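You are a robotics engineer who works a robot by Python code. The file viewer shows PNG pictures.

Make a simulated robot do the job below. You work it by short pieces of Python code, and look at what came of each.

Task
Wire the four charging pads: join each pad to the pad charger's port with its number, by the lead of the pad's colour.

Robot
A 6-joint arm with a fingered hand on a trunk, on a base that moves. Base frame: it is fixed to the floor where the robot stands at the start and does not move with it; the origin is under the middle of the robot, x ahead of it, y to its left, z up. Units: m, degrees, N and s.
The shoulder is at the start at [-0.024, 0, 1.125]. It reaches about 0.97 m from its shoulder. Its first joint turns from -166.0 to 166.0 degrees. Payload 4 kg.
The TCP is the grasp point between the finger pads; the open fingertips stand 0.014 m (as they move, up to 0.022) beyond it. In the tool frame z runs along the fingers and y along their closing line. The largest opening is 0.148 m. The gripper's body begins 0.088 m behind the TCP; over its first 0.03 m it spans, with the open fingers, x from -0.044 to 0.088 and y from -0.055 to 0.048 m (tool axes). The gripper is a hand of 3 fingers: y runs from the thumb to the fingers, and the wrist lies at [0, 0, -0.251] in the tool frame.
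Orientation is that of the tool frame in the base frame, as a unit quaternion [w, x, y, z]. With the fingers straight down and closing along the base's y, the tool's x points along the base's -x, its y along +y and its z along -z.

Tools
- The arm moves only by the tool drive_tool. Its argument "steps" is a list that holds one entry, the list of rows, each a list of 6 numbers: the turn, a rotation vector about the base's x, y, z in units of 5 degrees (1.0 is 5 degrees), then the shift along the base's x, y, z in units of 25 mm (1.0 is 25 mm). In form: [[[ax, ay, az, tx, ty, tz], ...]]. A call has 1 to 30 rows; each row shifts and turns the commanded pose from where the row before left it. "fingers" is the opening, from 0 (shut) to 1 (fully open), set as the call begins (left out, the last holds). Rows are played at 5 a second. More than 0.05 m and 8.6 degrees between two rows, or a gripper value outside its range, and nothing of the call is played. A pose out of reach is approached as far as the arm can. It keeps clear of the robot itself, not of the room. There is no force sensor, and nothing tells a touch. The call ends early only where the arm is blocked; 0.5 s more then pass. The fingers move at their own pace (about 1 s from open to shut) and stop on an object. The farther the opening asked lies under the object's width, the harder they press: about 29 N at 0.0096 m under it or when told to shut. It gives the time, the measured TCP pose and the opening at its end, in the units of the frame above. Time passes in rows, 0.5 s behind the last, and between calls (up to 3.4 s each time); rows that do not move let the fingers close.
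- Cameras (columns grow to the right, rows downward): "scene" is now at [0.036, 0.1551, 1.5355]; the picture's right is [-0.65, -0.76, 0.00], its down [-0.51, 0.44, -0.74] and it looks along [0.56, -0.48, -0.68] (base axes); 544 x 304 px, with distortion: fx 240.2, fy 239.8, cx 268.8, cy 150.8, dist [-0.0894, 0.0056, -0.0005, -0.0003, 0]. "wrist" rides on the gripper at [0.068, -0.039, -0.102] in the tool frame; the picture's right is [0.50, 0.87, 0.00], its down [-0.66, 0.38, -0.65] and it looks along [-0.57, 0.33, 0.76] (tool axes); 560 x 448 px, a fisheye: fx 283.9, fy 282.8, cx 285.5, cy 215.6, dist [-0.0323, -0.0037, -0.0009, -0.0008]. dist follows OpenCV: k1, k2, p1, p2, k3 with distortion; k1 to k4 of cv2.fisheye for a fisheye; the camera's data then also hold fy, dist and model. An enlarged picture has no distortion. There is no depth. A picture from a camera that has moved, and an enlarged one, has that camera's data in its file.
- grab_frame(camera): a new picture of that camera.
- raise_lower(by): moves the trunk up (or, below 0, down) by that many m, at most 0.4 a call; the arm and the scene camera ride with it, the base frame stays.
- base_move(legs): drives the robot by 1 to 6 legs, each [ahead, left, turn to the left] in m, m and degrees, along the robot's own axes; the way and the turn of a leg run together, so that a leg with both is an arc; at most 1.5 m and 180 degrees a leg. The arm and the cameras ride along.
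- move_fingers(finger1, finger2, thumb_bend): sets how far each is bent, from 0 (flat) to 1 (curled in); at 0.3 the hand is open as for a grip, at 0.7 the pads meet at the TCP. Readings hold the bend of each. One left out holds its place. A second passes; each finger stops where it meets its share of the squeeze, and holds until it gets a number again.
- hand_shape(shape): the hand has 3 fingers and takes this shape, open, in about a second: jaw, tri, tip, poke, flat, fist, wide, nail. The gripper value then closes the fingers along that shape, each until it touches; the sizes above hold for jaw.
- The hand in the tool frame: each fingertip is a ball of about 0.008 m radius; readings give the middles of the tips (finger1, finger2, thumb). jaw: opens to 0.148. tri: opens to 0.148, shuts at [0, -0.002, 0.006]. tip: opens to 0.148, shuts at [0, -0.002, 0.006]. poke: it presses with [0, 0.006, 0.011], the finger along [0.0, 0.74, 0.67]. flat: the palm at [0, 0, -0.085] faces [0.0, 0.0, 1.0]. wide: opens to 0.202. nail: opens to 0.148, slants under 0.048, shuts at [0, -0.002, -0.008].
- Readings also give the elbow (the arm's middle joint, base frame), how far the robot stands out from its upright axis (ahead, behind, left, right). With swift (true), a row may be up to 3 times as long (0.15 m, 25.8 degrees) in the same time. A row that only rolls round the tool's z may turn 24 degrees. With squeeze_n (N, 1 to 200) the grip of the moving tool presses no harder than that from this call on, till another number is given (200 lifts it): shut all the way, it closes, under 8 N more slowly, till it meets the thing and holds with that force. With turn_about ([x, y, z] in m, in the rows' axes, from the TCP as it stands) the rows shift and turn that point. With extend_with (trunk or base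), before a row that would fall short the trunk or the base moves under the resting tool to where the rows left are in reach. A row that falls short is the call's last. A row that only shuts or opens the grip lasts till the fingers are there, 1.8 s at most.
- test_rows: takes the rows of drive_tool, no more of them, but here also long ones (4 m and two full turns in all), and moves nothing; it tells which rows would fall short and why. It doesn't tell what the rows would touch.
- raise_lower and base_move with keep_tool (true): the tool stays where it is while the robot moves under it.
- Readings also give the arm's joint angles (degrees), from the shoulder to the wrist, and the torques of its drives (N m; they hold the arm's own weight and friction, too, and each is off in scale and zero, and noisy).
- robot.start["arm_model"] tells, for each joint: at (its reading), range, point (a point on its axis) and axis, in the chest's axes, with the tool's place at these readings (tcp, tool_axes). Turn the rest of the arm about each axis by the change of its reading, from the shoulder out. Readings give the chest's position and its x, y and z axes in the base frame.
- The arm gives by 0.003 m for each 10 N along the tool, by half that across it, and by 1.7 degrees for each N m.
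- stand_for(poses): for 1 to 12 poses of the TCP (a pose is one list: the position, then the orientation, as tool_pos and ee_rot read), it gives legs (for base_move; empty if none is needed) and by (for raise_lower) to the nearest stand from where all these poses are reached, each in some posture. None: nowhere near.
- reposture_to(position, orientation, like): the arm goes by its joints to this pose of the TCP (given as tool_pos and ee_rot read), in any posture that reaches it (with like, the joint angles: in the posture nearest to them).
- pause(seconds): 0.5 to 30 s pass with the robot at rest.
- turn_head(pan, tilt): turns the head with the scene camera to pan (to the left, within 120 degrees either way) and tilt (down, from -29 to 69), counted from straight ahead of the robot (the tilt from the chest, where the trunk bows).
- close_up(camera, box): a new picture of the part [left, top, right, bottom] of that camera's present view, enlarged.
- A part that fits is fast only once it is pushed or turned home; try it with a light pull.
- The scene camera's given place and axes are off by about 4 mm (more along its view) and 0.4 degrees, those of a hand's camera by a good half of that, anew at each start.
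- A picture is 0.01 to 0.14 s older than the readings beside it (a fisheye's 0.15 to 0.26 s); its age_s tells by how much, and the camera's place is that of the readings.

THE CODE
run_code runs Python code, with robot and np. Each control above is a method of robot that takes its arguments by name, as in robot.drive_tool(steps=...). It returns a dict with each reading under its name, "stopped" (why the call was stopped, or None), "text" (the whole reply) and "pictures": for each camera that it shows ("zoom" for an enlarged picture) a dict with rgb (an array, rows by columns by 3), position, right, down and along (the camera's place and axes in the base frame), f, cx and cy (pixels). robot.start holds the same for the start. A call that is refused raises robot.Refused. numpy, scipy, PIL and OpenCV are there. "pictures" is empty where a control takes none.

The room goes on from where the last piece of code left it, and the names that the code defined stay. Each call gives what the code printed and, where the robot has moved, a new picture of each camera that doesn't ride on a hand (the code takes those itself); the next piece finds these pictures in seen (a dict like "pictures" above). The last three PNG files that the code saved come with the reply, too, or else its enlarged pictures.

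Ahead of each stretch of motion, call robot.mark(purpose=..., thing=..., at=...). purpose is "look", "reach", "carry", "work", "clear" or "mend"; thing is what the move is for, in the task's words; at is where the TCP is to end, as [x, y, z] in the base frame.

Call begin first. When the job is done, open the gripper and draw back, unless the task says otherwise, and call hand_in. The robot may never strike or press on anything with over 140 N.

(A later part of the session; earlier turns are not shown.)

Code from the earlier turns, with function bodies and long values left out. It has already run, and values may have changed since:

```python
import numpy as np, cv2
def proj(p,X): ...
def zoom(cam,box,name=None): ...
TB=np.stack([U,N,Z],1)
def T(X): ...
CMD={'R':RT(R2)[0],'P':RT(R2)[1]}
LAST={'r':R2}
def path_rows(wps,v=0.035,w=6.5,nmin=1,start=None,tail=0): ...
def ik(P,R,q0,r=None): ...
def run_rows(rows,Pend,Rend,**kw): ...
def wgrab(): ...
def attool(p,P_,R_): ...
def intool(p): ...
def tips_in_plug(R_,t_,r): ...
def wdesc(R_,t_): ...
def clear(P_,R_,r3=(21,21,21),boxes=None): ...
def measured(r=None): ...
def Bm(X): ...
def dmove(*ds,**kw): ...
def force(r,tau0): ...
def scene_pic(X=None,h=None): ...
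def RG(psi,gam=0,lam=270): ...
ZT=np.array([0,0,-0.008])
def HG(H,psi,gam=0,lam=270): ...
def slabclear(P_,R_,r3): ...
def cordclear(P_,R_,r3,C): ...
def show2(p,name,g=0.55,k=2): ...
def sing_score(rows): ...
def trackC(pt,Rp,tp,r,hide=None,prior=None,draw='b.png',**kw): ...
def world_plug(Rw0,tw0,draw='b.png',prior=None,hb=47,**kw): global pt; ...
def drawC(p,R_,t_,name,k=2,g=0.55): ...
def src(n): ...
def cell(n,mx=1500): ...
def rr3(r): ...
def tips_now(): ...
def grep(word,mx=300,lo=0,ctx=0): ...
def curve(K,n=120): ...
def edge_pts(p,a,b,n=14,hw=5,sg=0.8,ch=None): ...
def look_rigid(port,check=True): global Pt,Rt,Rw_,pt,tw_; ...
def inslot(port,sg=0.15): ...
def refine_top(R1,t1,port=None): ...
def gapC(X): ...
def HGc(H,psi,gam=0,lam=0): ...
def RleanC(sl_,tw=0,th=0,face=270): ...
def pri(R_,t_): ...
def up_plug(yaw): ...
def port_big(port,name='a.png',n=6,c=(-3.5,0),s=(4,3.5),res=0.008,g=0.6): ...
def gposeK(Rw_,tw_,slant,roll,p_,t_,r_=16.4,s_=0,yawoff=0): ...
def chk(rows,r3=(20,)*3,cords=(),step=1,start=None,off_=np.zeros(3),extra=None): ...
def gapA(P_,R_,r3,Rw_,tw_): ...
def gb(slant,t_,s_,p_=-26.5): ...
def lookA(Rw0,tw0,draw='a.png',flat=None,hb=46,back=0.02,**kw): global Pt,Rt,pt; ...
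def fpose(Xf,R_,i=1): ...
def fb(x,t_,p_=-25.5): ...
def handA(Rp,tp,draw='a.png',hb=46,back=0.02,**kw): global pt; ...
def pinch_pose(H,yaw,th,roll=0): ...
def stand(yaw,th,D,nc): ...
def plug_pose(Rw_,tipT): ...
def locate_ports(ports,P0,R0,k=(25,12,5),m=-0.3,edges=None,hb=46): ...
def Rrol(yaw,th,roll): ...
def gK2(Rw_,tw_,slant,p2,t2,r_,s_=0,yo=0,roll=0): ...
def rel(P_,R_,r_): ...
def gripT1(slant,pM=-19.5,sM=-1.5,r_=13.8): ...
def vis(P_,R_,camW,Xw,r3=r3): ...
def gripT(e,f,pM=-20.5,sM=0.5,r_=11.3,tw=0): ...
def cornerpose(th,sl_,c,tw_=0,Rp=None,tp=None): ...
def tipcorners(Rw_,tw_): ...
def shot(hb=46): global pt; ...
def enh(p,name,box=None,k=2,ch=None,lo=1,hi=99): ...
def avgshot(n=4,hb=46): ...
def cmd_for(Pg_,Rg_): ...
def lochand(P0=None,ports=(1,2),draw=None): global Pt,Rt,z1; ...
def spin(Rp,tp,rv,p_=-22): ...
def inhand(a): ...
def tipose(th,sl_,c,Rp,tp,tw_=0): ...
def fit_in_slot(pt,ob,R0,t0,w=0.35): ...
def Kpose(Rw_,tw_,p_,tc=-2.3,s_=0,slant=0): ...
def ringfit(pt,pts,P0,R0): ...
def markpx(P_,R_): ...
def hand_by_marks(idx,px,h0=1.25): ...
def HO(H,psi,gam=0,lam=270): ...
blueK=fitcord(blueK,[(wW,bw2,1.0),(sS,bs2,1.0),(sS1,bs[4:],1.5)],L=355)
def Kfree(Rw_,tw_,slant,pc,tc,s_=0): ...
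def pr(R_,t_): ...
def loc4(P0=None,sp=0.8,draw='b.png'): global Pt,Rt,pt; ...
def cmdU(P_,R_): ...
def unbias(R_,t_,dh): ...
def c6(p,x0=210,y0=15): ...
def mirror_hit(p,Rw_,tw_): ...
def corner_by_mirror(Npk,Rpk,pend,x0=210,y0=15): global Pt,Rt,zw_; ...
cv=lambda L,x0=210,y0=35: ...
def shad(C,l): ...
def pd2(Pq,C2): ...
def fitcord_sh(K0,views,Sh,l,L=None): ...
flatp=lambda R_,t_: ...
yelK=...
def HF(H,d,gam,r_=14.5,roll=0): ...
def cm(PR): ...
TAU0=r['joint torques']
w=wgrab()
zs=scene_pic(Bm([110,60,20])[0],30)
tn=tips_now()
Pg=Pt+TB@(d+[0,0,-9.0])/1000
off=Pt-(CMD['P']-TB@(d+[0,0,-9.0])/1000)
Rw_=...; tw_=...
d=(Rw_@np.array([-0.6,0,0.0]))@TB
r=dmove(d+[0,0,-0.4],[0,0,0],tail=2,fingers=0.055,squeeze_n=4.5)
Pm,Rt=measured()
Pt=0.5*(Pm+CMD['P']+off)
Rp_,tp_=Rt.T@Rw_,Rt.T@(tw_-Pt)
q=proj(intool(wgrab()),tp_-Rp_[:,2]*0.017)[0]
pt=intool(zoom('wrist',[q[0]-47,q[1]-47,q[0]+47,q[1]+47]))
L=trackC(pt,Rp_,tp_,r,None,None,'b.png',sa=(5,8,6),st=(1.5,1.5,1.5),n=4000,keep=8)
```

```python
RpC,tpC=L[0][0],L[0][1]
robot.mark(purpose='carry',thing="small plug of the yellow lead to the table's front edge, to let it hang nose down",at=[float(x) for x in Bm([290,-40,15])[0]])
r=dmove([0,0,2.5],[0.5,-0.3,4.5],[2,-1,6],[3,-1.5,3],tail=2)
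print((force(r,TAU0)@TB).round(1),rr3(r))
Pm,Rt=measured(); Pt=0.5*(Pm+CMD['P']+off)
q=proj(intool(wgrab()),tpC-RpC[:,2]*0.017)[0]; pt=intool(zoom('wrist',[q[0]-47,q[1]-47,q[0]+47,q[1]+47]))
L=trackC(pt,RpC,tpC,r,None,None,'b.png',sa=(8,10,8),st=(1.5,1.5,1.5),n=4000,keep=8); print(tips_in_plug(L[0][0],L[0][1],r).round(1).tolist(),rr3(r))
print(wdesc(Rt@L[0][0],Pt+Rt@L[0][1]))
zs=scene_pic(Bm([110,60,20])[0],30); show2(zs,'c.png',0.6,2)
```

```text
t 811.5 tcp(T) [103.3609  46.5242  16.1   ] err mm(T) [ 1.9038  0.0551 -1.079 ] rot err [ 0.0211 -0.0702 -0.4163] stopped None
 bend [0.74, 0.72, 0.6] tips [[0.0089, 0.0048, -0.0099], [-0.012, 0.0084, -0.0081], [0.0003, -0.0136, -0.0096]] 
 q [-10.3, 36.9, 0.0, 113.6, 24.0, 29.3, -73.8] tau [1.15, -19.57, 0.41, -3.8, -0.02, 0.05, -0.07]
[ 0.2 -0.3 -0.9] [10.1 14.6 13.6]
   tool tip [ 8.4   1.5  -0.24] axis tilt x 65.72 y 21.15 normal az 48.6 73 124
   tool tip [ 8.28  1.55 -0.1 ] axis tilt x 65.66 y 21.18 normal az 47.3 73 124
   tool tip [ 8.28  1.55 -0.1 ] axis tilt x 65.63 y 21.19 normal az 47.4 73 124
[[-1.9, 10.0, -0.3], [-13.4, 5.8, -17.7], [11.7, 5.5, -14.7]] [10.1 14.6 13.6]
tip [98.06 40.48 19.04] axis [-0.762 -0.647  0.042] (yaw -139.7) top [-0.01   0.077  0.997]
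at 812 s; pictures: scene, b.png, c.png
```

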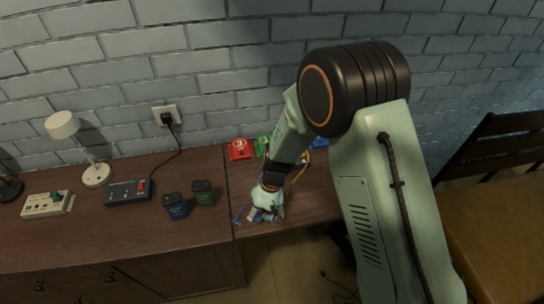

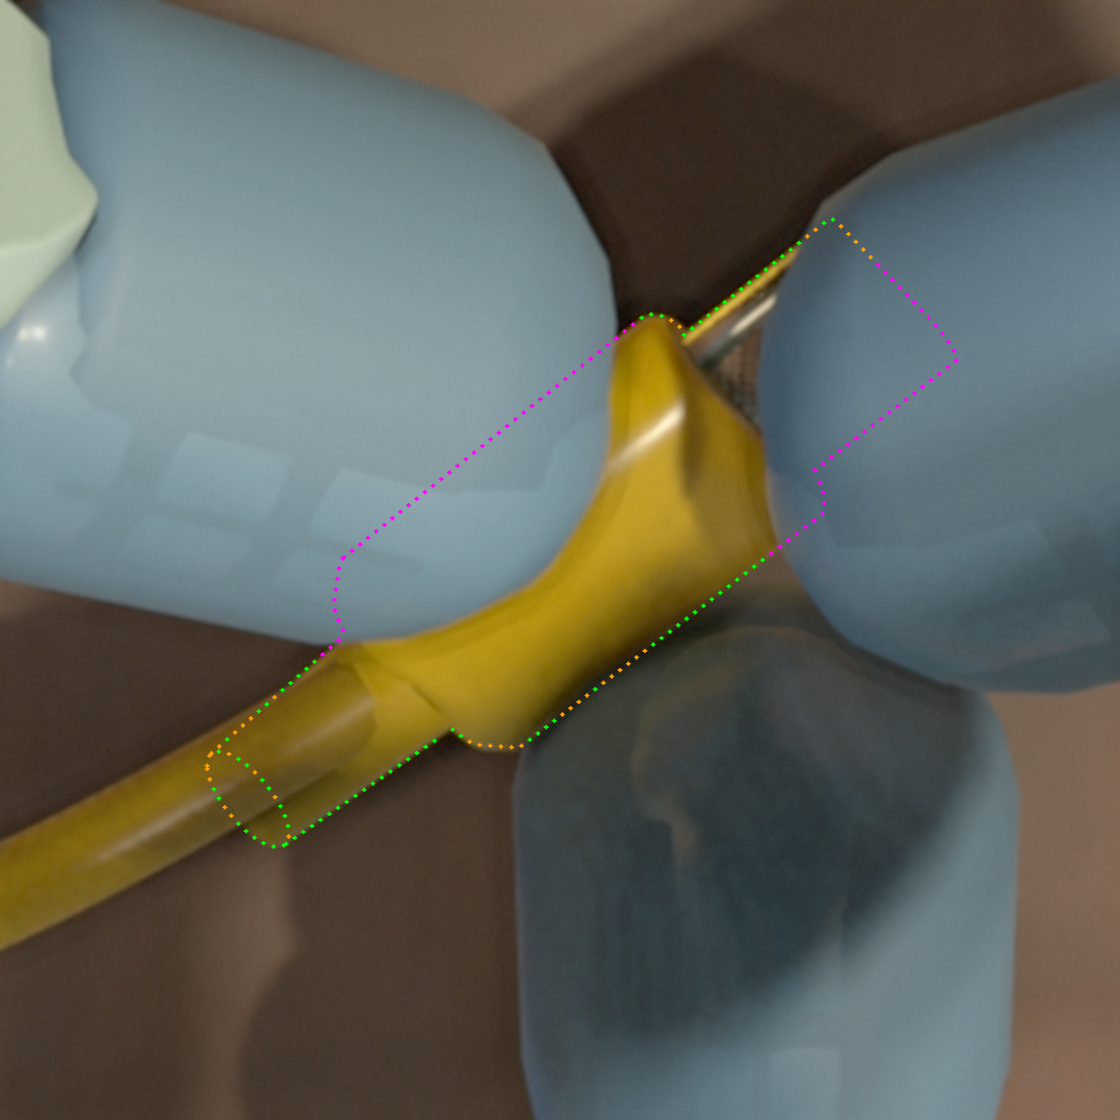

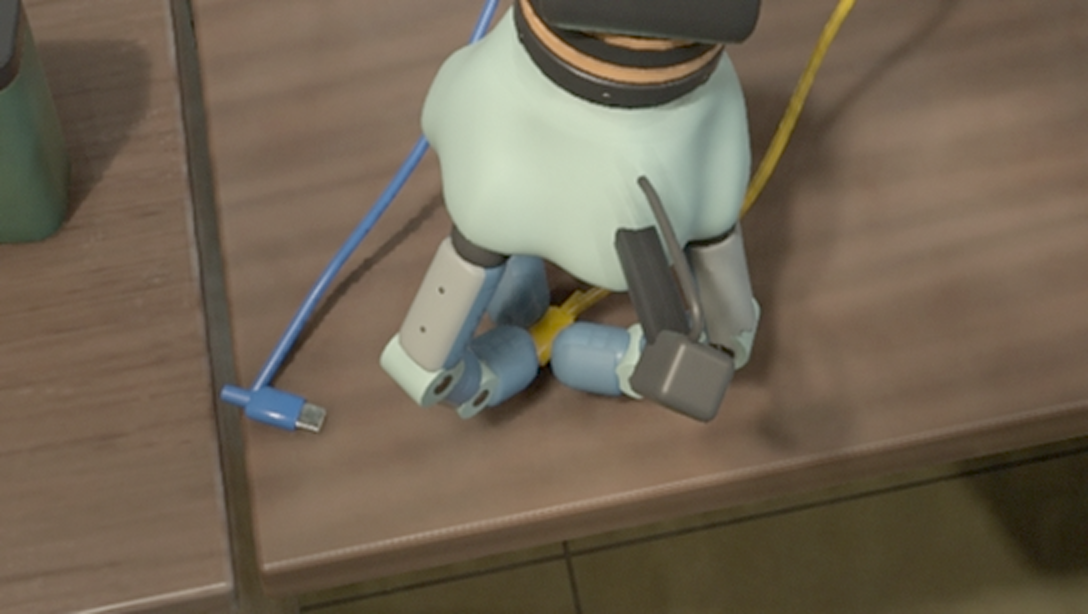

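```python
RpC,tpC=L[0][0],L[0][1]
jT=tpC-RpC[:,2]*0.0245
def HJt(J,psi,gam,lam):
    R_=RG(psi,gam,lam); return Bm(J)[0]-R_@jT-off,R_
q0=np.array(LAST['r']['joint angles'])
for psi in (232,245):
  for gam in (8,0,-6):
    for hJ in (5,-5,-12):
        g=HJt([300,-38,hJ],psi,gam,90); q,e=ik(*g,q0)
        print(psi,gam,hJ,slabclear(g[0]+off,g[1],(14,)*3),slabclear(g[0]+off,g[1],(20.3,)*3),q.round(0),round(e,4),(T(g[0]+off+g[1]@ZT)*1000).round(0))
for gam in (0,5,10,16):
  for n_ in (-34,-38,-42):
    g=HO([300,n_,-16],270,gam,270); q,e=ik(*g,q0); print(gam,n_,slabclear(g[0]+off,g[1],(18.3,)*3),q.round(0),round(e,4))
```

```text
232 8 5 (11.9, 24) (7.2, 24) [  9.  33.   0. 132.  -0.  16. -91.] 0.0 [291. -50.  10.]
232 8 -5 (6.9, 24) (1.2, 24) [  9.  34.   0. 132.  -0.  14. -91.] 0.0 [291. -50.  -0.]
232 8 -12 (3.4, 27) (-1.2, 26) [  9.  36.   0. 131.  -0.  13. -90.] 0.0 [291. -50.  -7.]
232 0 5 (14.9, 24) (10.9, 24) [  10.   31.    0.  138.   23.    3. -115.] 0.0 [291. -51.   8.]
232 0 -5 (9.3, 24) (4.1, 24) [  10.   33.    0.  138.   39.    2. -130.] 0.0 [291. -51.  -2.]
232 0 -12 (7.5, 24) (1.7, 24) [  10.   35.    0.  137.   64.    1. -155.] 0.0 [291. -51.  -9.]
232 -6 5 (17.2, 24) (13.8, 24) [ 10.  31.   0. 142. -20.  -7. -73.] 0.0 [291. -51.   7.]
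232 -6 -5 (11.4, 24) (6.7, 24) [ 10.  33.   0. 142. -16.  -9. -76.] 0.0 [291. -51.  -3.]
232 -6 -12 (9.1, 24) (3.6, 24) [ 10.  35.   0. 142. -15. -10. -78.] 0.0 [291. -51. -10.]
245 8 5 (16.7, 24) (12.2, 24) [   9.   33.    0.  132.   -0.   15. -104.] 0.0 [294. -52.  10.]
245 8 -5 (12.3, 24) (7.2, 24) [   9.   34.    0.  132.   -0.   14. -104.] 0.0 [294. -52.  -0.]
245 8 -12 (8.9, 27) (4.3, 27) [   9.   36.    0.  132.   -0.   13. -104.] 0.0 [294. -52.  -7.]
245 0 5 (19.1, 24) (15.1, 24) [  10.   31.    0.  138.   26.    3. -131.] 0.0 [294. -53.   8.]
245 0 -5 (14.4, 24) (9.6, 24) [  10.   33.    0.  138.   44.    2. -149.] 0.0 [294. -53.  -2.]
245 0 -12 (13.0, 24) (7.8, 24) [  10.   34.    0.  138.   71.    1. -176.] 0.0 [294. -53.  -9.]
245 -6 5 (21.0, 24) (17.4, 24) [  11.   31.    0.  142.  160.    8. -266.] 0.0 [294. -53.   6.]
245 -6 -5 (16.2, 24) (11.7, 24) [ 11.  33.   0. 142. -17.  -9. -89.] 0.0 [294. -53.  -4.]
245 -6 -12 (14.4, 24) (9.5, 24) [ 11.  35.   0. 142. -15. -10. -91.] 0.0 [294. -53. -11.]
0 -34 (3.2, 27) [  11.   36.    0.  134.   30.    3. -161.] 0.0
0 -38 (6.9, 27) [  11.   36.    0.  134.   38.    2. -168.] 0.0
0 -42 (10.7, 27) [  11.   36.    0.  135.   49.    2. -180.] 0.0
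5 -34 (4.1, 24) [  11.   36.    0.  137.  -23.   -6. -108.] 0.0
5 -38 (8.1, 24) [  12.   36.    0.  138.  -22.   -7. -110.] 0.0
5 -42 (12.1, 24) [  12.   36.    0.  139.  -20.   -7. -112.] 0.0
10 -34 (5.1, 24) [  12.   36.    0.  141.  -15.  -15. -118.] 0.0
10 -38 (9.1, 24) [  12.   36.    0.  141.  -14.  -15. -118.] 0.0
10 -42 (13.1, 24) [  12.   36.    0.  142.  -14.  -16. -119.] 0.0
16 -34 (6.5, 24) [  13.   38.    0.  144.  -12.  -25. -121.] 0.0
16 -38 (10.5, 24) [  13.   38.    0.  145.  -12.  -26. -121.] 0.0
16 -42 (14.5, 24) [  14.   38.    0.  146.  -12.  -27. -122.] 0.0
at 812 s; pictures: none, as the robot has not moved
```

```python
for gam,lam in ((4,90),(6,90),(6,180),(6,0),(6,135)):
  for n_ in (-34,-40):
    out=[]
    for h_ in (-6,-14,-22):
        g=HO([300,n_,h_],270,gam,lam); q,e=ik(*g,q0); out.append((slabclear(g[0]+off,g[1],(18.3,)*3),q[4:].round(0).tolist()))
    print(gam,lam,n_,out)
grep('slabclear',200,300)
```

```text
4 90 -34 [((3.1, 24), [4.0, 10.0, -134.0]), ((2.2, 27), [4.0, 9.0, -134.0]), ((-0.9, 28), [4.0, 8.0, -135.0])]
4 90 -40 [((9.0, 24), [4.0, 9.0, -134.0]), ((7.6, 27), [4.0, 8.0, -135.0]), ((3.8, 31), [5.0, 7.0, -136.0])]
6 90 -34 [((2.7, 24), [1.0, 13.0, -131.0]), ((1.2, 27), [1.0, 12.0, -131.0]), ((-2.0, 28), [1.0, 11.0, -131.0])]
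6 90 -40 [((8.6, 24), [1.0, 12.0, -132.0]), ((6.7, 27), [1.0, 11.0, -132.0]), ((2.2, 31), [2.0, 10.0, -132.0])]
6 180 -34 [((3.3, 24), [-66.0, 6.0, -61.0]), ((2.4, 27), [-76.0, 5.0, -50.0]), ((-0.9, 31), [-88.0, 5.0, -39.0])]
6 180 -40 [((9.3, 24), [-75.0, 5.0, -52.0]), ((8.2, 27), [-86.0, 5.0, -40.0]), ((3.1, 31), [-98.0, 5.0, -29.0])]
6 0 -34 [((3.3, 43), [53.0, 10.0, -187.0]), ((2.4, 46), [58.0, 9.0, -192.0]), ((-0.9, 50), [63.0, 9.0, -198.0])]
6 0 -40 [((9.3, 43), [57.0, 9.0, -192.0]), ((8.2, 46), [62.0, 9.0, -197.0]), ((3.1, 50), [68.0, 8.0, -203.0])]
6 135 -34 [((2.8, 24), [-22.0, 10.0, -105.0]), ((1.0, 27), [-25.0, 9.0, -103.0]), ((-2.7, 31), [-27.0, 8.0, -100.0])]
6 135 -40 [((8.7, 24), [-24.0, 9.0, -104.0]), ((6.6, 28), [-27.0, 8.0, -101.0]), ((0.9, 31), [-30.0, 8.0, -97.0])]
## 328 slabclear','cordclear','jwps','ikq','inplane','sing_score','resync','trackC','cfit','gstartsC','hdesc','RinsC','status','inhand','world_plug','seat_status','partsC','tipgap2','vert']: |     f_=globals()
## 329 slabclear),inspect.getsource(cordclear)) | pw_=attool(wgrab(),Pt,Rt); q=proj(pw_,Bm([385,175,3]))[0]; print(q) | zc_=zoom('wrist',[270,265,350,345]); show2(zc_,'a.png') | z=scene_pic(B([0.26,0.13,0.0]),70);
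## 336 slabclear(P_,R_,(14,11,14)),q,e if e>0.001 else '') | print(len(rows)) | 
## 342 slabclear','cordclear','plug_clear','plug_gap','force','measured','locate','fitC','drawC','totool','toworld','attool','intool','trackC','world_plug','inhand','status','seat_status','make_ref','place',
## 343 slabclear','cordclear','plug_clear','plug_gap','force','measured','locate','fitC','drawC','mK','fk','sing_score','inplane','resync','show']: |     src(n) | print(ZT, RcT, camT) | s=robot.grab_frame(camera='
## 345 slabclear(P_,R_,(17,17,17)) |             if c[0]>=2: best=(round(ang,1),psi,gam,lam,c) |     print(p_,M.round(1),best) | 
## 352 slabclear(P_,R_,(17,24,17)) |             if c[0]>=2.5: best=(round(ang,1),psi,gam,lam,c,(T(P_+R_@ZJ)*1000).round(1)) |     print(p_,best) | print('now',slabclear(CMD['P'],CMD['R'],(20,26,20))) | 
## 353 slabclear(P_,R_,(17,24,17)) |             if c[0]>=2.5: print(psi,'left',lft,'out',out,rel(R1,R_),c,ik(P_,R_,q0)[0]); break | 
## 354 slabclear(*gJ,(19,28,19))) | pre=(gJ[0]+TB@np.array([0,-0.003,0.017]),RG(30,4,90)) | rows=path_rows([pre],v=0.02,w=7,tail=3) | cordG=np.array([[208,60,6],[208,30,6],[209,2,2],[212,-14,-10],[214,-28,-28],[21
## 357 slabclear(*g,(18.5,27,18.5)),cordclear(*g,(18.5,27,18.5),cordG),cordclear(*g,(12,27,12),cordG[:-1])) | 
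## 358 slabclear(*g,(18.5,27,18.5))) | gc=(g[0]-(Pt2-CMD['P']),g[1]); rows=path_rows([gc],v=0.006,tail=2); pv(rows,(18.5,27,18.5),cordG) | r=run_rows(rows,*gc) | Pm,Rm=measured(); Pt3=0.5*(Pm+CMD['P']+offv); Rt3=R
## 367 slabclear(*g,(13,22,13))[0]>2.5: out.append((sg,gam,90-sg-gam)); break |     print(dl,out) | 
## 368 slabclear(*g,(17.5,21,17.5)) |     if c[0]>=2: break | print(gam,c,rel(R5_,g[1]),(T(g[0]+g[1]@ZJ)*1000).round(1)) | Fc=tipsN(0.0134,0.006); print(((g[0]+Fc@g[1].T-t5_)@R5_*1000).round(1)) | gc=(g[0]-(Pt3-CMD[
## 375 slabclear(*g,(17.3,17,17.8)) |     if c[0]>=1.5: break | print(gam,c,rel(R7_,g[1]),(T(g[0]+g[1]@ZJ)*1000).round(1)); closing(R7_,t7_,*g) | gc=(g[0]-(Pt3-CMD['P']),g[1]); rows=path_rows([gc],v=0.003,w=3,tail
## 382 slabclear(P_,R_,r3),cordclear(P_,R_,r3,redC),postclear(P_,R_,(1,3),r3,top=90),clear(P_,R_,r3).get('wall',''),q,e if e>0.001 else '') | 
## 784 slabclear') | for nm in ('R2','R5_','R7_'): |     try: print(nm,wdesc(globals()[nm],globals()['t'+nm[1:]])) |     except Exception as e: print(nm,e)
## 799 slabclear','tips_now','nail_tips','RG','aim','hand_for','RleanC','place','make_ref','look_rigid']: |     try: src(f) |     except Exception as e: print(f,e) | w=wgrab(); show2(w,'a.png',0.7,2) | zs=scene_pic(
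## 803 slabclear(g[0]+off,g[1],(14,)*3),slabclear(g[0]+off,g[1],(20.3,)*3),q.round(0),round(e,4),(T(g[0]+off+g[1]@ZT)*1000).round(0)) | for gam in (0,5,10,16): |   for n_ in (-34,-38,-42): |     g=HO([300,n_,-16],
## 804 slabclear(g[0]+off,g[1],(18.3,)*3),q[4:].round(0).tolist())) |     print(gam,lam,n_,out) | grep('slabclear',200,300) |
at 812 s; pictures: none, as the robot has not moved
```

```python
from scipy.optimize import minimize
def elast(Lg,end=None,edge=None,Ltot=363,n=24,mp=60,h0=55):
    ds=Ltot/n
    def xy(th): return np.r_[0,np.cumsum(np.cos(th)*ds)],h0+np.r_[0,np.cumsum(np.sin(th)*ds)]
    def E(th):
        x,y=xy(th); k=np.diff(np.r_[np.pi/2,th]); e=0.5*np.sum(k**2)/ds*Lg**3+np.sum(0.5*(y[1:]+y[:-1]))*ds+mp*y[-1]
        if end is not None: e+=50*((x[-1]-end[0])**2+(y[-1]-end[1])**2) if end[0] is not None else 50*(y[-1]-end[1])**2
        if edge is not None: e+=200*max(0,2-np.interp(edge,x,y))**2
        return e/1e4
    s=minimize(E,np.linspace(1.2,-0.9,n).clip(-0.6,2),method='BFGS'); return xy(s.x),s.x
for Lg in (60,80,100,130,170):
    (x,y),th=elast(Lg,end=(263,3)); print(Lg,'pinned 263: apex',y.max().round(0),'at',x[y.argmax()].round(0),'end slope',np.degrees(th[-1]).round(0),'h at 200',np.interp(200,x,y).round(0),end=' | ')
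    (x,y),th=elast(Lg,end=(None,3)); print('free reach',x[-1].round(0),end=' | ')
    (x,y),th=elast(Lg,edge=246.3); print('edge: end',(246.3-x[-1]).round(0),y[-1].round(0),np.degrees(th[-1]).round(0),end=' | ')
    (x,y),th=elast(Lg,end=(287,-3)); print('held: h at edge',np.interp(246.3,x,y).round(0))
K=curve(yelK); d=np.hypot(K[:,0]-299.5,K[:,1]-246.3); print(np.c_[d,K[:,2]][::max(1,len(K)//14)].round(0).tolist())
```

```text
60 pinned 263: apex 64.0 at 12.0 end slope 59.0 h at 200 -66.0 | free reach 224.0 | edge: end -40.0 -89.0 -77.0 | held: h at edge -43.0
80 pinned 263: apex 74.0 at 22.0 end slope 57.0 h at 200 -59.0 | free reach 301.0 | edge: end -52.0 -72.0 -61.0 | held: h at edge -38.0
100 pinned 263: apex 137.0 at 90.0 end slope -49.0 h at 200 73.0 | free reach 326.0 | edge: end -53.0 -57.0 -51.0 | held: h at edge 17.0
130 pinned 263: apex 136.0 at 93.0 end slope -54.0 h at 200 82.0 | free reach 309.0 | edge: end -43.0 -43.0 -47.0 | held: h at edge 33.0
170 pinned 263: apex 136.0 at 93.0 end slope -55.0 h at 200 85.0 | free reach 292.0 | edge: end -51.0 20.0 -38.0 | held: h at edge 37.0
[[0.0, 64.0], [8.0, 87.0], [26.0, 101.0], [48.0, 110.0], [71.0, 115.0], [94.0, 114.0], [116.0, 109.0], [135.0, 101.0], [152.0, 89.0], [167.0, 73.0], [181.0, 54.0], [199.0, 39.0], [218.0, 25.0], [229.0, 8.0], [241.0, -2.0]]
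at 812 s; pictures: none, as the robot has not moved
```

```python
for gam,lam in ((4,90),(0,90),(5,270),(10,270),(15,270)):
  for n_ in (-35,-42,-50):
    out=[]
    for h_ in (-20,-30,-40,-50,-60):
        g=HO([300,n_,h_],270,gam,lam); q,e=ik(*g,q0); out.append((slabclear(g[0]+off,g[1],(18.3,)*3),int(q[3]),int(q[5])))
    print(gam,lam,n_,out)
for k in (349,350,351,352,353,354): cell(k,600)
```

```text
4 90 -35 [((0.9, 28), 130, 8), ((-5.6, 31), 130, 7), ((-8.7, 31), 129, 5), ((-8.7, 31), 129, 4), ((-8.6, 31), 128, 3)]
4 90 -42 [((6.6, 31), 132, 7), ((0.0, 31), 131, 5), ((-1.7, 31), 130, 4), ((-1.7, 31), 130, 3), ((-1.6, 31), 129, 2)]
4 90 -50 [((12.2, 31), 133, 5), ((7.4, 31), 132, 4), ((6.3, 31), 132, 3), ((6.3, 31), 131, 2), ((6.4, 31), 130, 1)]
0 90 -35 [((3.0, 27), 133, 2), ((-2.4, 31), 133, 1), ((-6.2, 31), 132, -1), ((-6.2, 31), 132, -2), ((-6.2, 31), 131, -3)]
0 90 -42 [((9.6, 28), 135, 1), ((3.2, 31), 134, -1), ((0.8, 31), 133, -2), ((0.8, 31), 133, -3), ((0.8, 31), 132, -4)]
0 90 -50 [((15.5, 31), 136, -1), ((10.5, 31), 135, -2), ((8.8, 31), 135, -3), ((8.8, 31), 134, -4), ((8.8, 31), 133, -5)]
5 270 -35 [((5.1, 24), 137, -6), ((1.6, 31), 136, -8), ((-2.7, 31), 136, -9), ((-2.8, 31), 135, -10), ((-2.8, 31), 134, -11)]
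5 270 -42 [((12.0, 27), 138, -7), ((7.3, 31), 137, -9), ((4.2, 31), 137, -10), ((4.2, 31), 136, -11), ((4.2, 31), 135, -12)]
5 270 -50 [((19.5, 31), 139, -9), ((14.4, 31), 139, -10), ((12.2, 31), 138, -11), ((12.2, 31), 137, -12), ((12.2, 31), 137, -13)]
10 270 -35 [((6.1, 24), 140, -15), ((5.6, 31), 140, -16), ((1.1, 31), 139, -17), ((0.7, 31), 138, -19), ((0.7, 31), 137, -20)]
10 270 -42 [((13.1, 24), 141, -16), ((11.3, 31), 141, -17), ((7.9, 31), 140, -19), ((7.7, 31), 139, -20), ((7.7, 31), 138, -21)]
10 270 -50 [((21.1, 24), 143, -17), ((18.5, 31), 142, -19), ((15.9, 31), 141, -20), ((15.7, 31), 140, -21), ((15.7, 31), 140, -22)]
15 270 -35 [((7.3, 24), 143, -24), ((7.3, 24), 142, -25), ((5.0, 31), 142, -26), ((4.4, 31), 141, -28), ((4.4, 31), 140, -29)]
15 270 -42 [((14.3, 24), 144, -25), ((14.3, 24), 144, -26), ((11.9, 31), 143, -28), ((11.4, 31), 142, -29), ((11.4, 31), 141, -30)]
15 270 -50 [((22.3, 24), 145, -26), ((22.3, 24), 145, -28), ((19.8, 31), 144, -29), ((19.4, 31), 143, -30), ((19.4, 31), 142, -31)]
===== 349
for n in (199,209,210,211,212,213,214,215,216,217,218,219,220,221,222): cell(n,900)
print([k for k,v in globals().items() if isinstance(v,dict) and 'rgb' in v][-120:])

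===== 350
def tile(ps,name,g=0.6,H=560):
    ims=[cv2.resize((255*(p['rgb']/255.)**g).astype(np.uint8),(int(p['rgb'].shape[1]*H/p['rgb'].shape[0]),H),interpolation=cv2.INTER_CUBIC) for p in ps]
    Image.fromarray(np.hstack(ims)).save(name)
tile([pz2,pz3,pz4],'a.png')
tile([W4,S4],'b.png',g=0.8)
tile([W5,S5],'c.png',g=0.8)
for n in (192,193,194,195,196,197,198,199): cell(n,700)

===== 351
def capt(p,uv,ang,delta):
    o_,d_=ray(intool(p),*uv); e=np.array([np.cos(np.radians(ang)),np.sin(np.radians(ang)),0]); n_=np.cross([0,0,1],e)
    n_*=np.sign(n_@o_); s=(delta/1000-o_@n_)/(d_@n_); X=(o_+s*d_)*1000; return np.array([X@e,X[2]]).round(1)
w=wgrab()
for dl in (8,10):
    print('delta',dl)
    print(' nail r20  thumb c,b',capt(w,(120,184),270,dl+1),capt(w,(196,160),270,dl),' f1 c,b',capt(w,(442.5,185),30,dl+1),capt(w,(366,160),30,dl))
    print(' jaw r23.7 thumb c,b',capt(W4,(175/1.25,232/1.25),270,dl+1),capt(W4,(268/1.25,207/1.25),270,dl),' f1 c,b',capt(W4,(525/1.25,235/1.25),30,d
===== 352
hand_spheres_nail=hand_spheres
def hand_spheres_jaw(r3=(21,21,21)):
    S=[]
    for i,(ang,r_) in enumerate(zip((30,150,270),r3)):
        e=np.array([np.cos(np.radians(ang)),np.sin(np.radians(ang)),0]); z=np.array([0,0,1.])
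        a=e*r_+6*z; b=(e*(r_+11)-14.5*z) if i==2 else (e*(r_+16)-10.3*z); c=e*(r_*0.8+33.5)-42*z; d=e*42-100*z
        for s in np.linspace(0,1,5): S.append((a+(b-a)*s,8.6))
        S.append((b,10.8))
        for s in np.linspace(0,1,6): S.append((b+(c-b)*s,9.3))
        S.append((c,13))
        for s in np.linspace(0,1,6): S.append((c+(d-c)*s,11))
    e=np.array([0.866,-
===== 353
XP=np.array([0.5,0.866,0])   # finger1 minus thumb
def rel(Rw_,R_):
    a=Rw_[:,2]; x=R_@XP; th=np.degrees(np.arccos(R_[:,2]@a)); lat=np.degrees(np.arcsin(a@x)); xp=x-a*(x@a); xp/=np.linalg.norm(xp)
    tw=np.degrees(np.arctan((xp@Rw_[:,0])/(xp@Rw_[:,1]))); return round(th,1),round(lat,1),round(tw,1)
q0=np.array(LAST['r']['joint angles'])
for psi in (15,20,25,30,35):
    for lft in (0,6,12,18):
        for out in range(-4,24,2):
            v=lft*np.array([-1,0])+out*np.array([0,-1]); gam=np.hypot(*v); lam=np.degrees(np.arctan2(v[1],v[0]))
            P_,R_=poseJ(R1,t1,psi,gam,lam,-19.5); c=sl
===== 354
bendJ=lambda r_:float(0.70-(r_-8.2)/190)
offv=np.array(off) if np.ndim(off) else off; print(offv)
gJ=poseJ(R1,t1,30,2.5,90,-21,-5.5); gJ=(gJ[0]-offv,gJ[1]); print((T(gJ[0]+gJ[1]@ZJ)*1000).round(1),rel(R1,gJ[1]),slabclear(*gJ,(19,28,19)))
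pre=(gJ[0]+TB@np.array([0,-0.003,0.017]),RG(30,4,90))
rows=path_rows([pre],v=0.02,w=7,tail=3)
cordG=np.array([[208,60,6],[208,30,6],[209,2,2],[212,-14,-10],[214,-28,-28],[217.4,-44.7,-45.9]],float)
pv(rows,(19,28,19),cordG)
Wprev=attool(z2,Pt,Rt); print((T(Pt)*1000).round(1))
at 812 s; pictures: none, as the robot has not moved
```

```python
def arcJ(a,r_,h): return np.array([299.5+r_*np.cos(np.radians(a)),246.3+r_*np.sin(np.radians(a)),h])
wps=[HJt(arcJ(238,270,30),218,12,45),HJt(arcJ(252,280,28),225,10,70),HJt(arcJ(264,289,16),232,8,85),HJt(arcJ(269.5,293,-12),235,7,90)]
rows=path_rows(wps,v=0.022,w=5,tail=2)
chk(rows,(14,)*3,[blueK],off_=off,extra=lambda P_,R_:slabclear(P_,R_,(20.3,)*3)); print(sing_score(rows))
```

```text
[110.  43.  27.] {'table': 16.6} [(14.9, 31)] [-10.  36.   0. 115.  23.  29. -75.] (15.8, 19)
[122.  31.  30.] {'table': 19.8} [(30.8, 31)] [ -9.  35.   0. 117.  22.  28. -76.] (19.0, 19)
[136.  17.  34.] {'table': 23.3} [(49.1, 31)] [ -8.  33.   0. 120.  20.  28. -77.] (22.5, 19)
[151.   4.  35.] {'table': 25.0} [(67.1, 31)] [ -7.  32.   0. 122.  18.  27. -78.] (24.2, 19)
[167.  -7.  35.] {'table': 24.6} [(84.7, 31)] [ -6.  31.   0. 125.  15.  26. -80.] (23.8, 19)
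[184. -18.  34.] {'table': 23.8} [(102.5, 31)] [ -4.  31.   0. 127.  12.  24. -80.] (22.9, 19)
[201. -29.  33.] {'table': 22.3} [(120.1, 31)] [ -3.  30.   0. 129.  10.  23. -81.] (23.4, 19)
[219. -37.  30.] {'table': 19.4} [(137.4, 31)] [ -1.  30.   0. 130.   7.  21. -83.] (22.1, 24)
[237. -44.  26.] {'table': 15.4} [(154.6, 31)] [  1.  30.   0. 132.   5.  19. -86.] (19.0, 24)
[255. -51.  20.] {'table': 10.1} [(171.3, 31)] [  4.  31.   0. 133.   3.  17. -88.] (16.6, 24)
[270. -56.  10.] {'table': 0.0} [(186.1, 31)] [  6.  32.   0. 134.   2.  14. -91.] (11.9, 24)
[283. -58.  -2.] {'table': -12.0} [(198.2, 31)] [  8.  34.   0. 134.   1.  12. -93.] (9.3, 24)
[288. -59.  -7.] {'table': -17.6} [(203.8, 31)] [  9.  35.   0. 134.   0.  10. -94.] (7.2, 27)
rows 15 bad 0
(10.48, 0.5, 133.8)
at 812 s; pictures: none, as the robot has not moved
```

```python
r=run_rows(rows,*wps[-1])
print(rr3(r))
Pm,Rt=measured(); Pt=0.5*(Pm+CMD['P']+off)
q=proj(intool(wgrab()),tpC-RpC[:,2]*0.017)[0]; pt=intool(zoom('wrist',[q[0]-47,q[1]-47,q[0]+47,q[1]+47]))
L=trackC(pt,RpC,tpC,r,None,None,'b.png',sa=(8,10,8),st=(1.5,1.5,1.5),n=4000,keep=8); print(tips_in_plug(L[0][0],L[0][1],r).round(1).tolist(),rr3(r))
print(wdesc(Rt@L[0][0],Pt+Rt@L[0][1]))
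wW=attool(wgrab(),Pt,Rt); show2(wW,'a.png',0.7,2)
zs=scene_pic(Bm([295,100,40])[0],70); show2(zs,'c.png',0.6,2)
```

```text
t 814.6 tcp(T) [287.9542 -62.6775 -15.5   ] err mm(T) [ 0.8584 -1.1433  0.3928] rot err [ 0.0957 -0.1672 -0.2943] stopped None
 bend [0.74, 0.72, 0.6] tips [[0.0089, 0.0048, -0.0099], [-0.012, 0.0084, -0.0081], [0.0003, -0.0136, -0.0096]] 
 q [8.5, 35.0, 0.0, 133.9, 0.3, 10.3, -93.9] tau [1.27, -16.84, 0.17, -0.89, -0.12, -0.16, -0.06]
[10.1 14.6 13.6]
   tool tip [6.36 2.38 1.68] axis tilt x 65.25 y 21.81 normal az 59.2 68 124
   tool tip [6.77 2.36 1.44] axis tilt x 64.64 y 22.08 normal az 58.9 67 125
   tool tip [5.76 2.77 2.03] axis tilt x 65.01 y 22.31 normal az 75.3 66 123
[[0.5, 12.0, 1.0], [-11.4, 8.5, -16.3], [13.6, 6.9, -13.6]] [10.1 14.6 13.6]
tip [285.23 -67.83 -16.4 ] axis [-0.454 -0.887 -0.088] (yaw -117.1) top [-0.218  0.014  0.976]
at 815 s; pictures: scene, b.png, a.png, c.png
```

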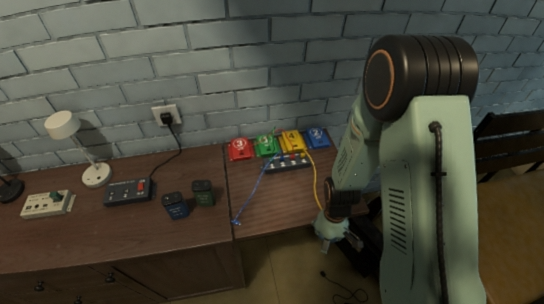

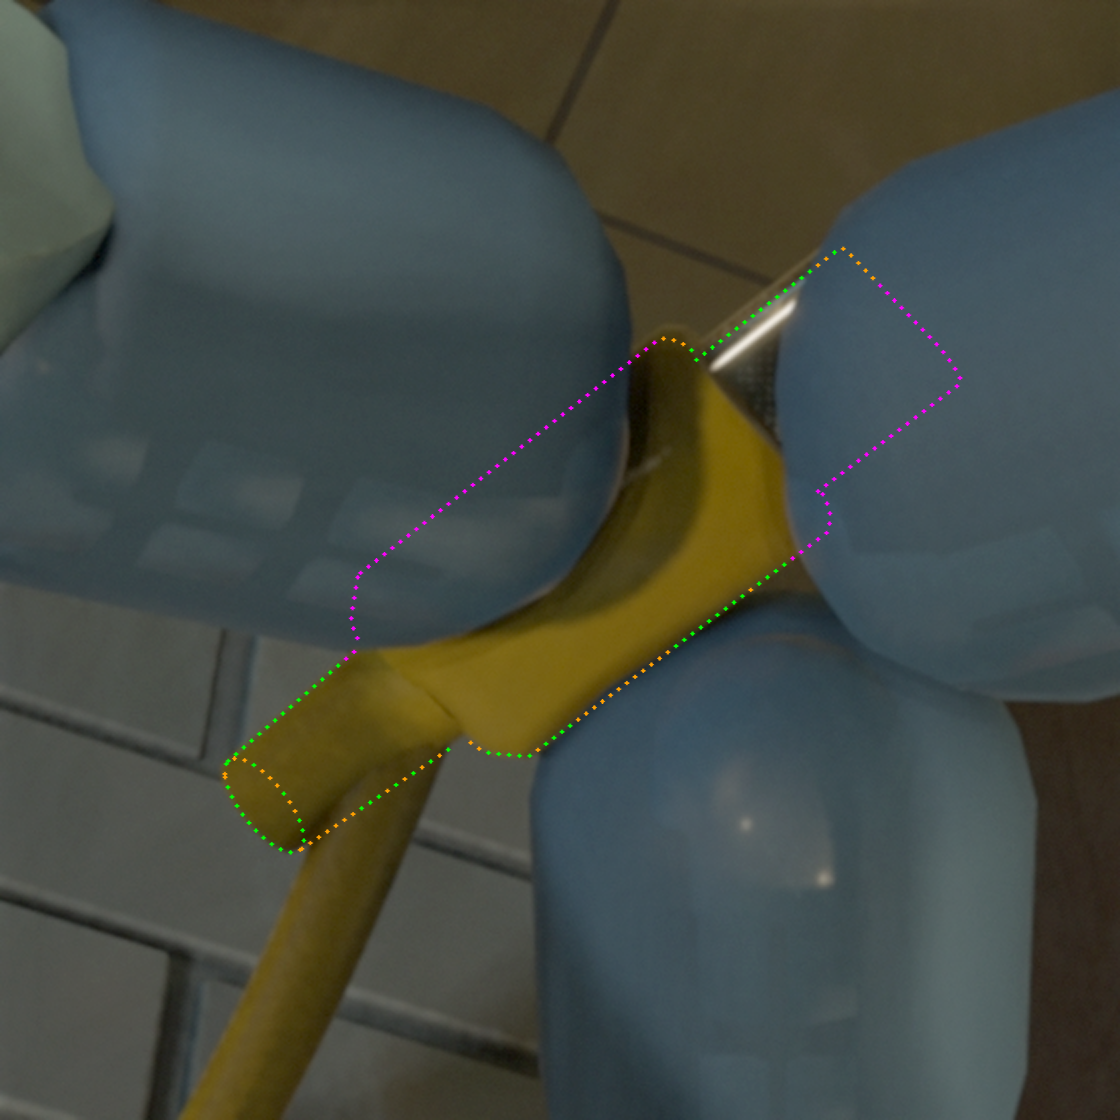

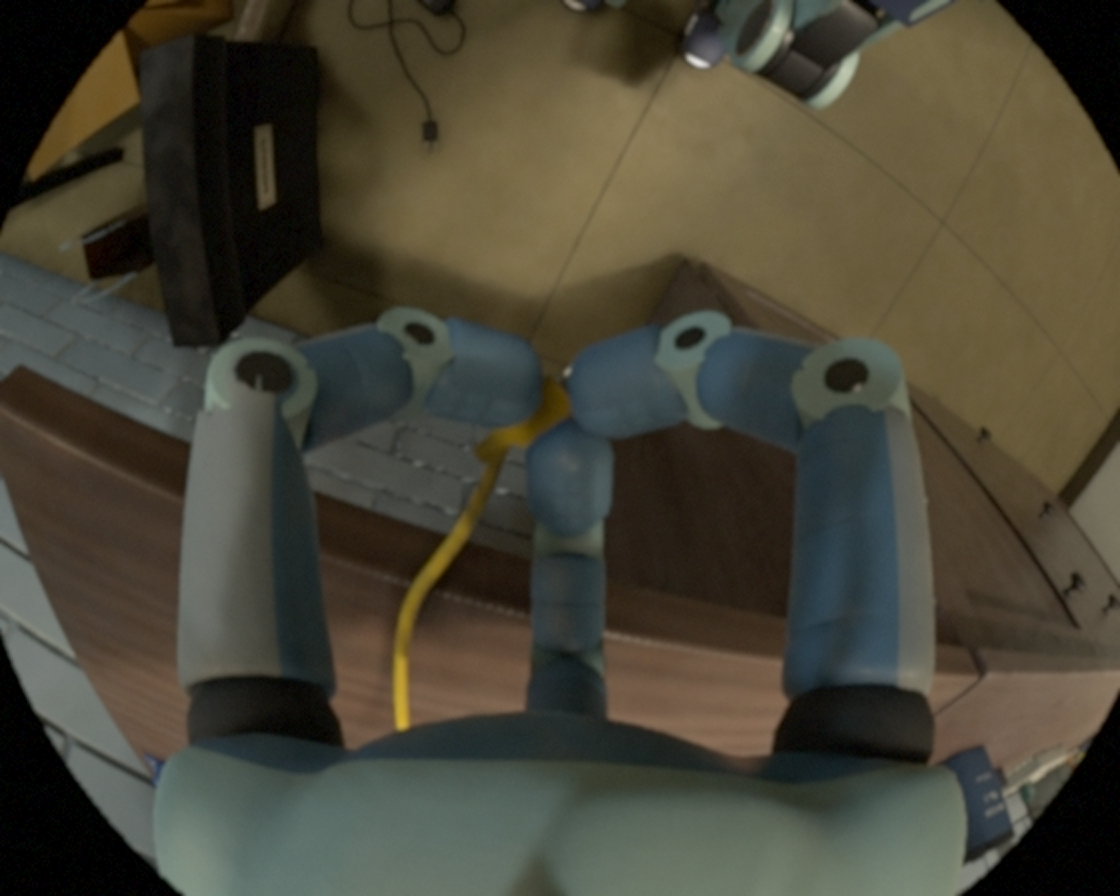

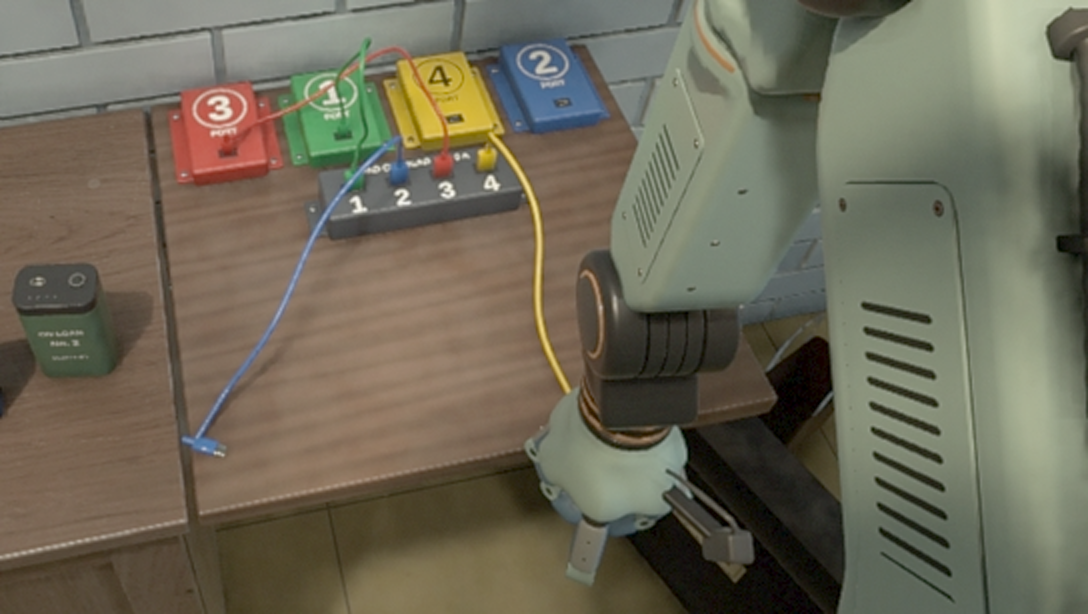

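```python
robot.mark(purpose='reach',thing="small plug of the yellow lead: let it hang and take it nose down",at=[float(x) for x in HG([298,-45,-25],270,5,90)[0]])
r=dmove([0,0,0],[0,0,0],[0,0,0],tail=3,fingers=0.17,squeeze_n=200)
Pm,Rt=measured(); Pt=0.5*(Pm+CMD['P']+off)
wW=attool(wgrab(),Pt,Rt); show2(wW,'a.png',0.6,2)
z1=attool(zoom('wrist',[220,140,340,260]),Pt,Rt); show2(z1,'b.png',0.5,2)
zs=scene_pic(Bm([295,-30,-20])[0],30); show2(zs,'c.png',0.6,2)
```

```text
t 816.6 tcp(T) [287.8586 -62.7068 -15.4   ] err mm(T) [ 0.7628 -1.1726  0.4928] rot err [ 0.0957 -0.1672 -0.2943] stopped None
 bend [0.69, 0.68, 0.57] tips [[0.0181, 0.0102, -0.0095], [-0.0178, 0.0103, -0.0085], [0.0005, -0.0213, -0.0082]] 
 q [8.5, 35.0, 0.0, 133.9, 0.1, 10.4, -93.6] tau [1.74, -16.45, 0.72, -1.31, -0.07, -0.04, -0.11]
at 817 s; pictures: scene, a.png, b.png, c.png
```

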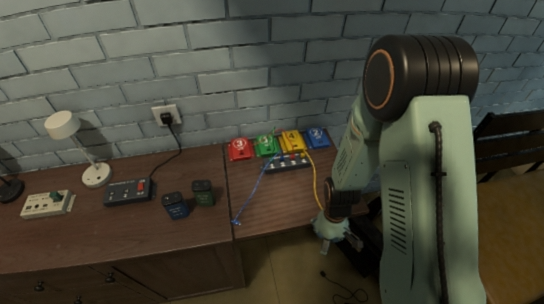

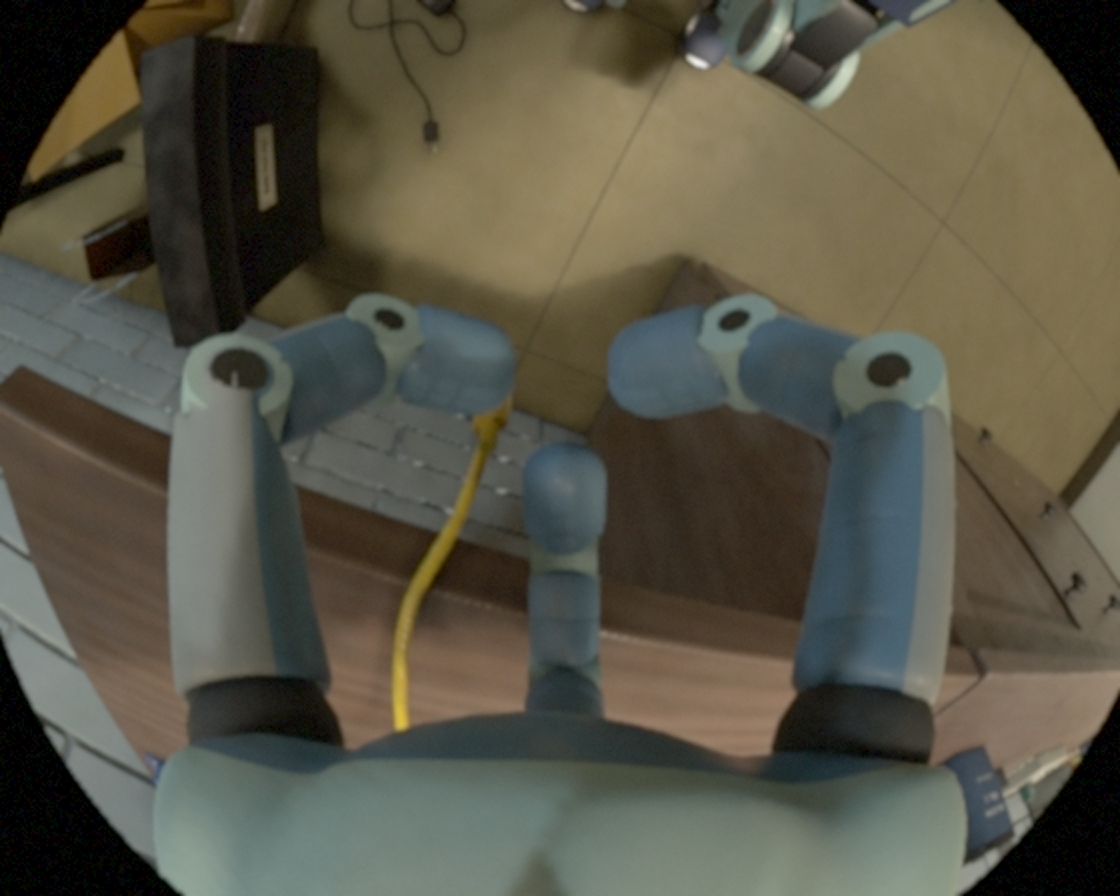

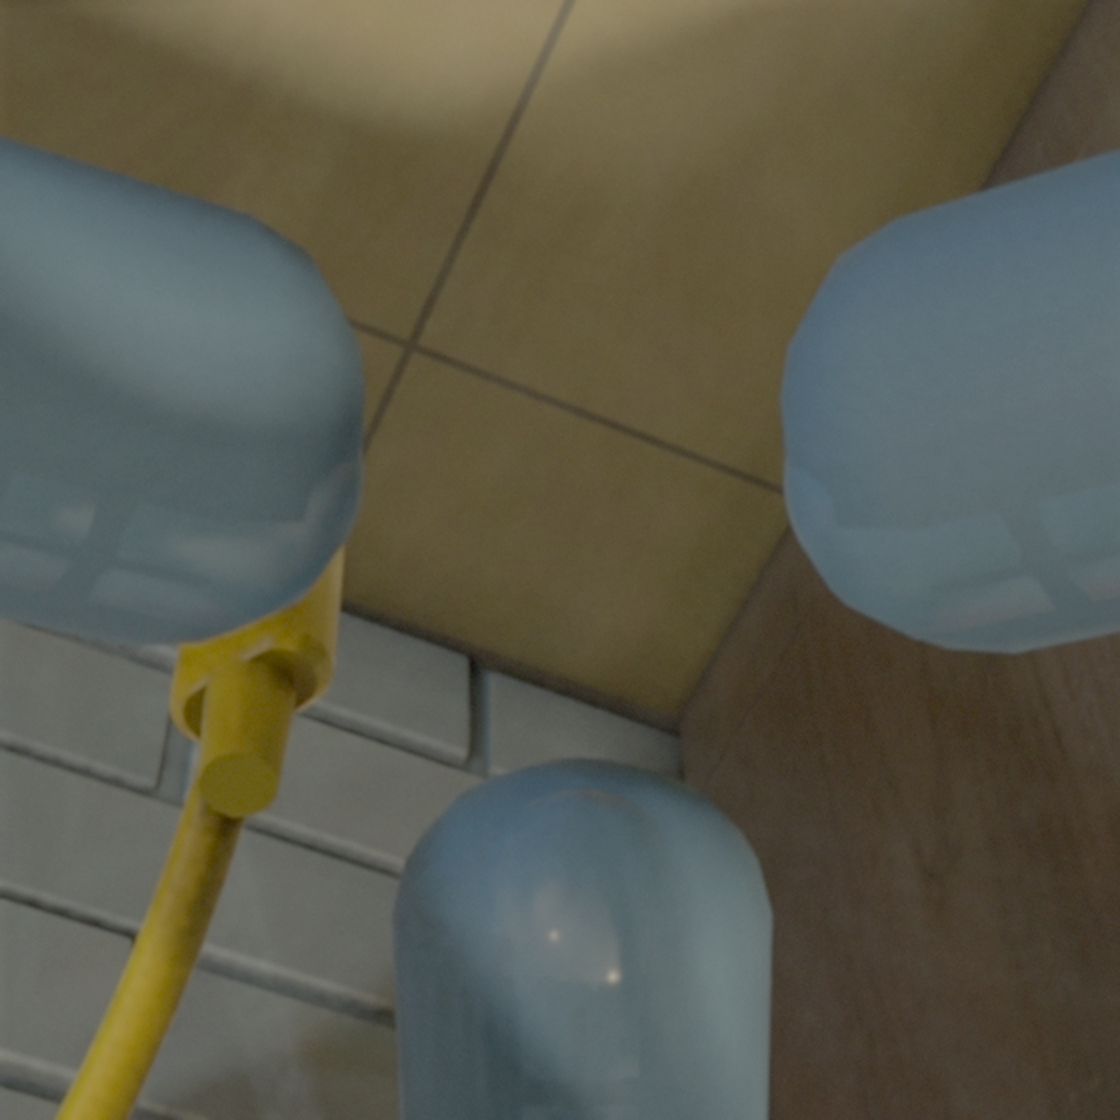

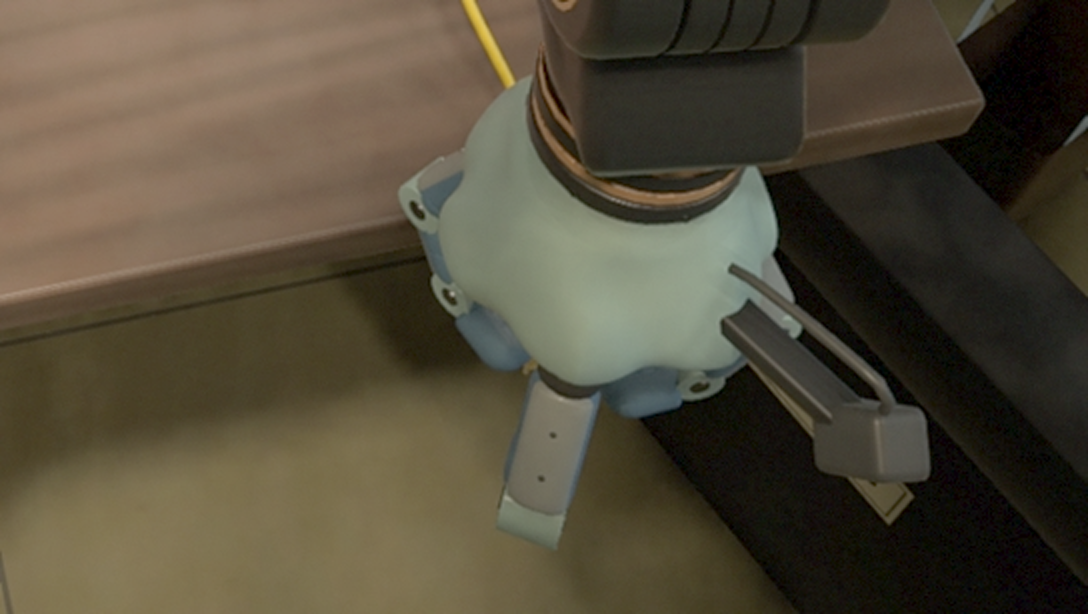

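```python
z2=attool(zoom('wrist',[226,190,274,238]),Pt,Rt); show2(z2,'a.png',0.55,2); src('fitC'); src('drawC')
```

```text
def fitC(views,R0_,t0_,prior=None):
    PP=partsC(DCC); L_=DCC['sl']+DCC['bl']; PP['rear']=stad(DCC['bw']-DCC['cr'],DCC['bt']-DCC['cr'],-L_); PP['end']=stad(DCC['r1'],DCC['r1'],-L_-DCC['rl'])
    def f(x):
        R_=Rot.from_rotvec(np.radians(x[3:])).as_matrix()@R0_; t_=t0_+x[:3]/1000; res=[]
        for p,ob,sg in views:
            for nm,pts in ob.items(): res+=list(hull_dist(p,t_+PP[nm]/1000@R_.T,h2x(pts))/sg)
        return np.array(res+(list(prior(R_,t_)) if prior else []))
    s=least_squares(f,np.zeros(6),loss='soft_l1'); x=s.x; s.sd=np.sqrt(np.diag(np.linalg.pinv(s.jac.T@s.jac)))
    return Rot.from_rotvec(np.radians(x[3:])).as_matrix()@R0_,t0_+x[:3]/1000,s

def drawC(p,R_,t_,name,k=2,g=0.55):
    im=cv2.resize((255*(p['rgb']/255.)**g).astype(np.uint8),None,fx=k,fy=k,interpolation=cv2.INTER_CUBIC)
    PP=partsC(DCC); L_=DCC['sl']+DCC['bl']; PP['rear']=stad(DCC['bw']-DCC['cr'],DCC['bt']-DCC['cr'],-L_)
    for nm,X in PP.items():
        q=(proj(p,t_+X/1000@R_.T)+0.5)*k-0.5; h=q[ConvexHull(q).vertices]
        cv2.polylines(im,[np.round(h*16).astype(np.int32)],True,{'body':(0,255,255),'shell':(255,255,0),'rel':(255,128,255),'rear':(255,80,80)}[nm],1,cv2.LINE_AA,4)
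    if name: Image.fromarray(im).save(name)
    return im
at 817 s; pictures: a.png
```

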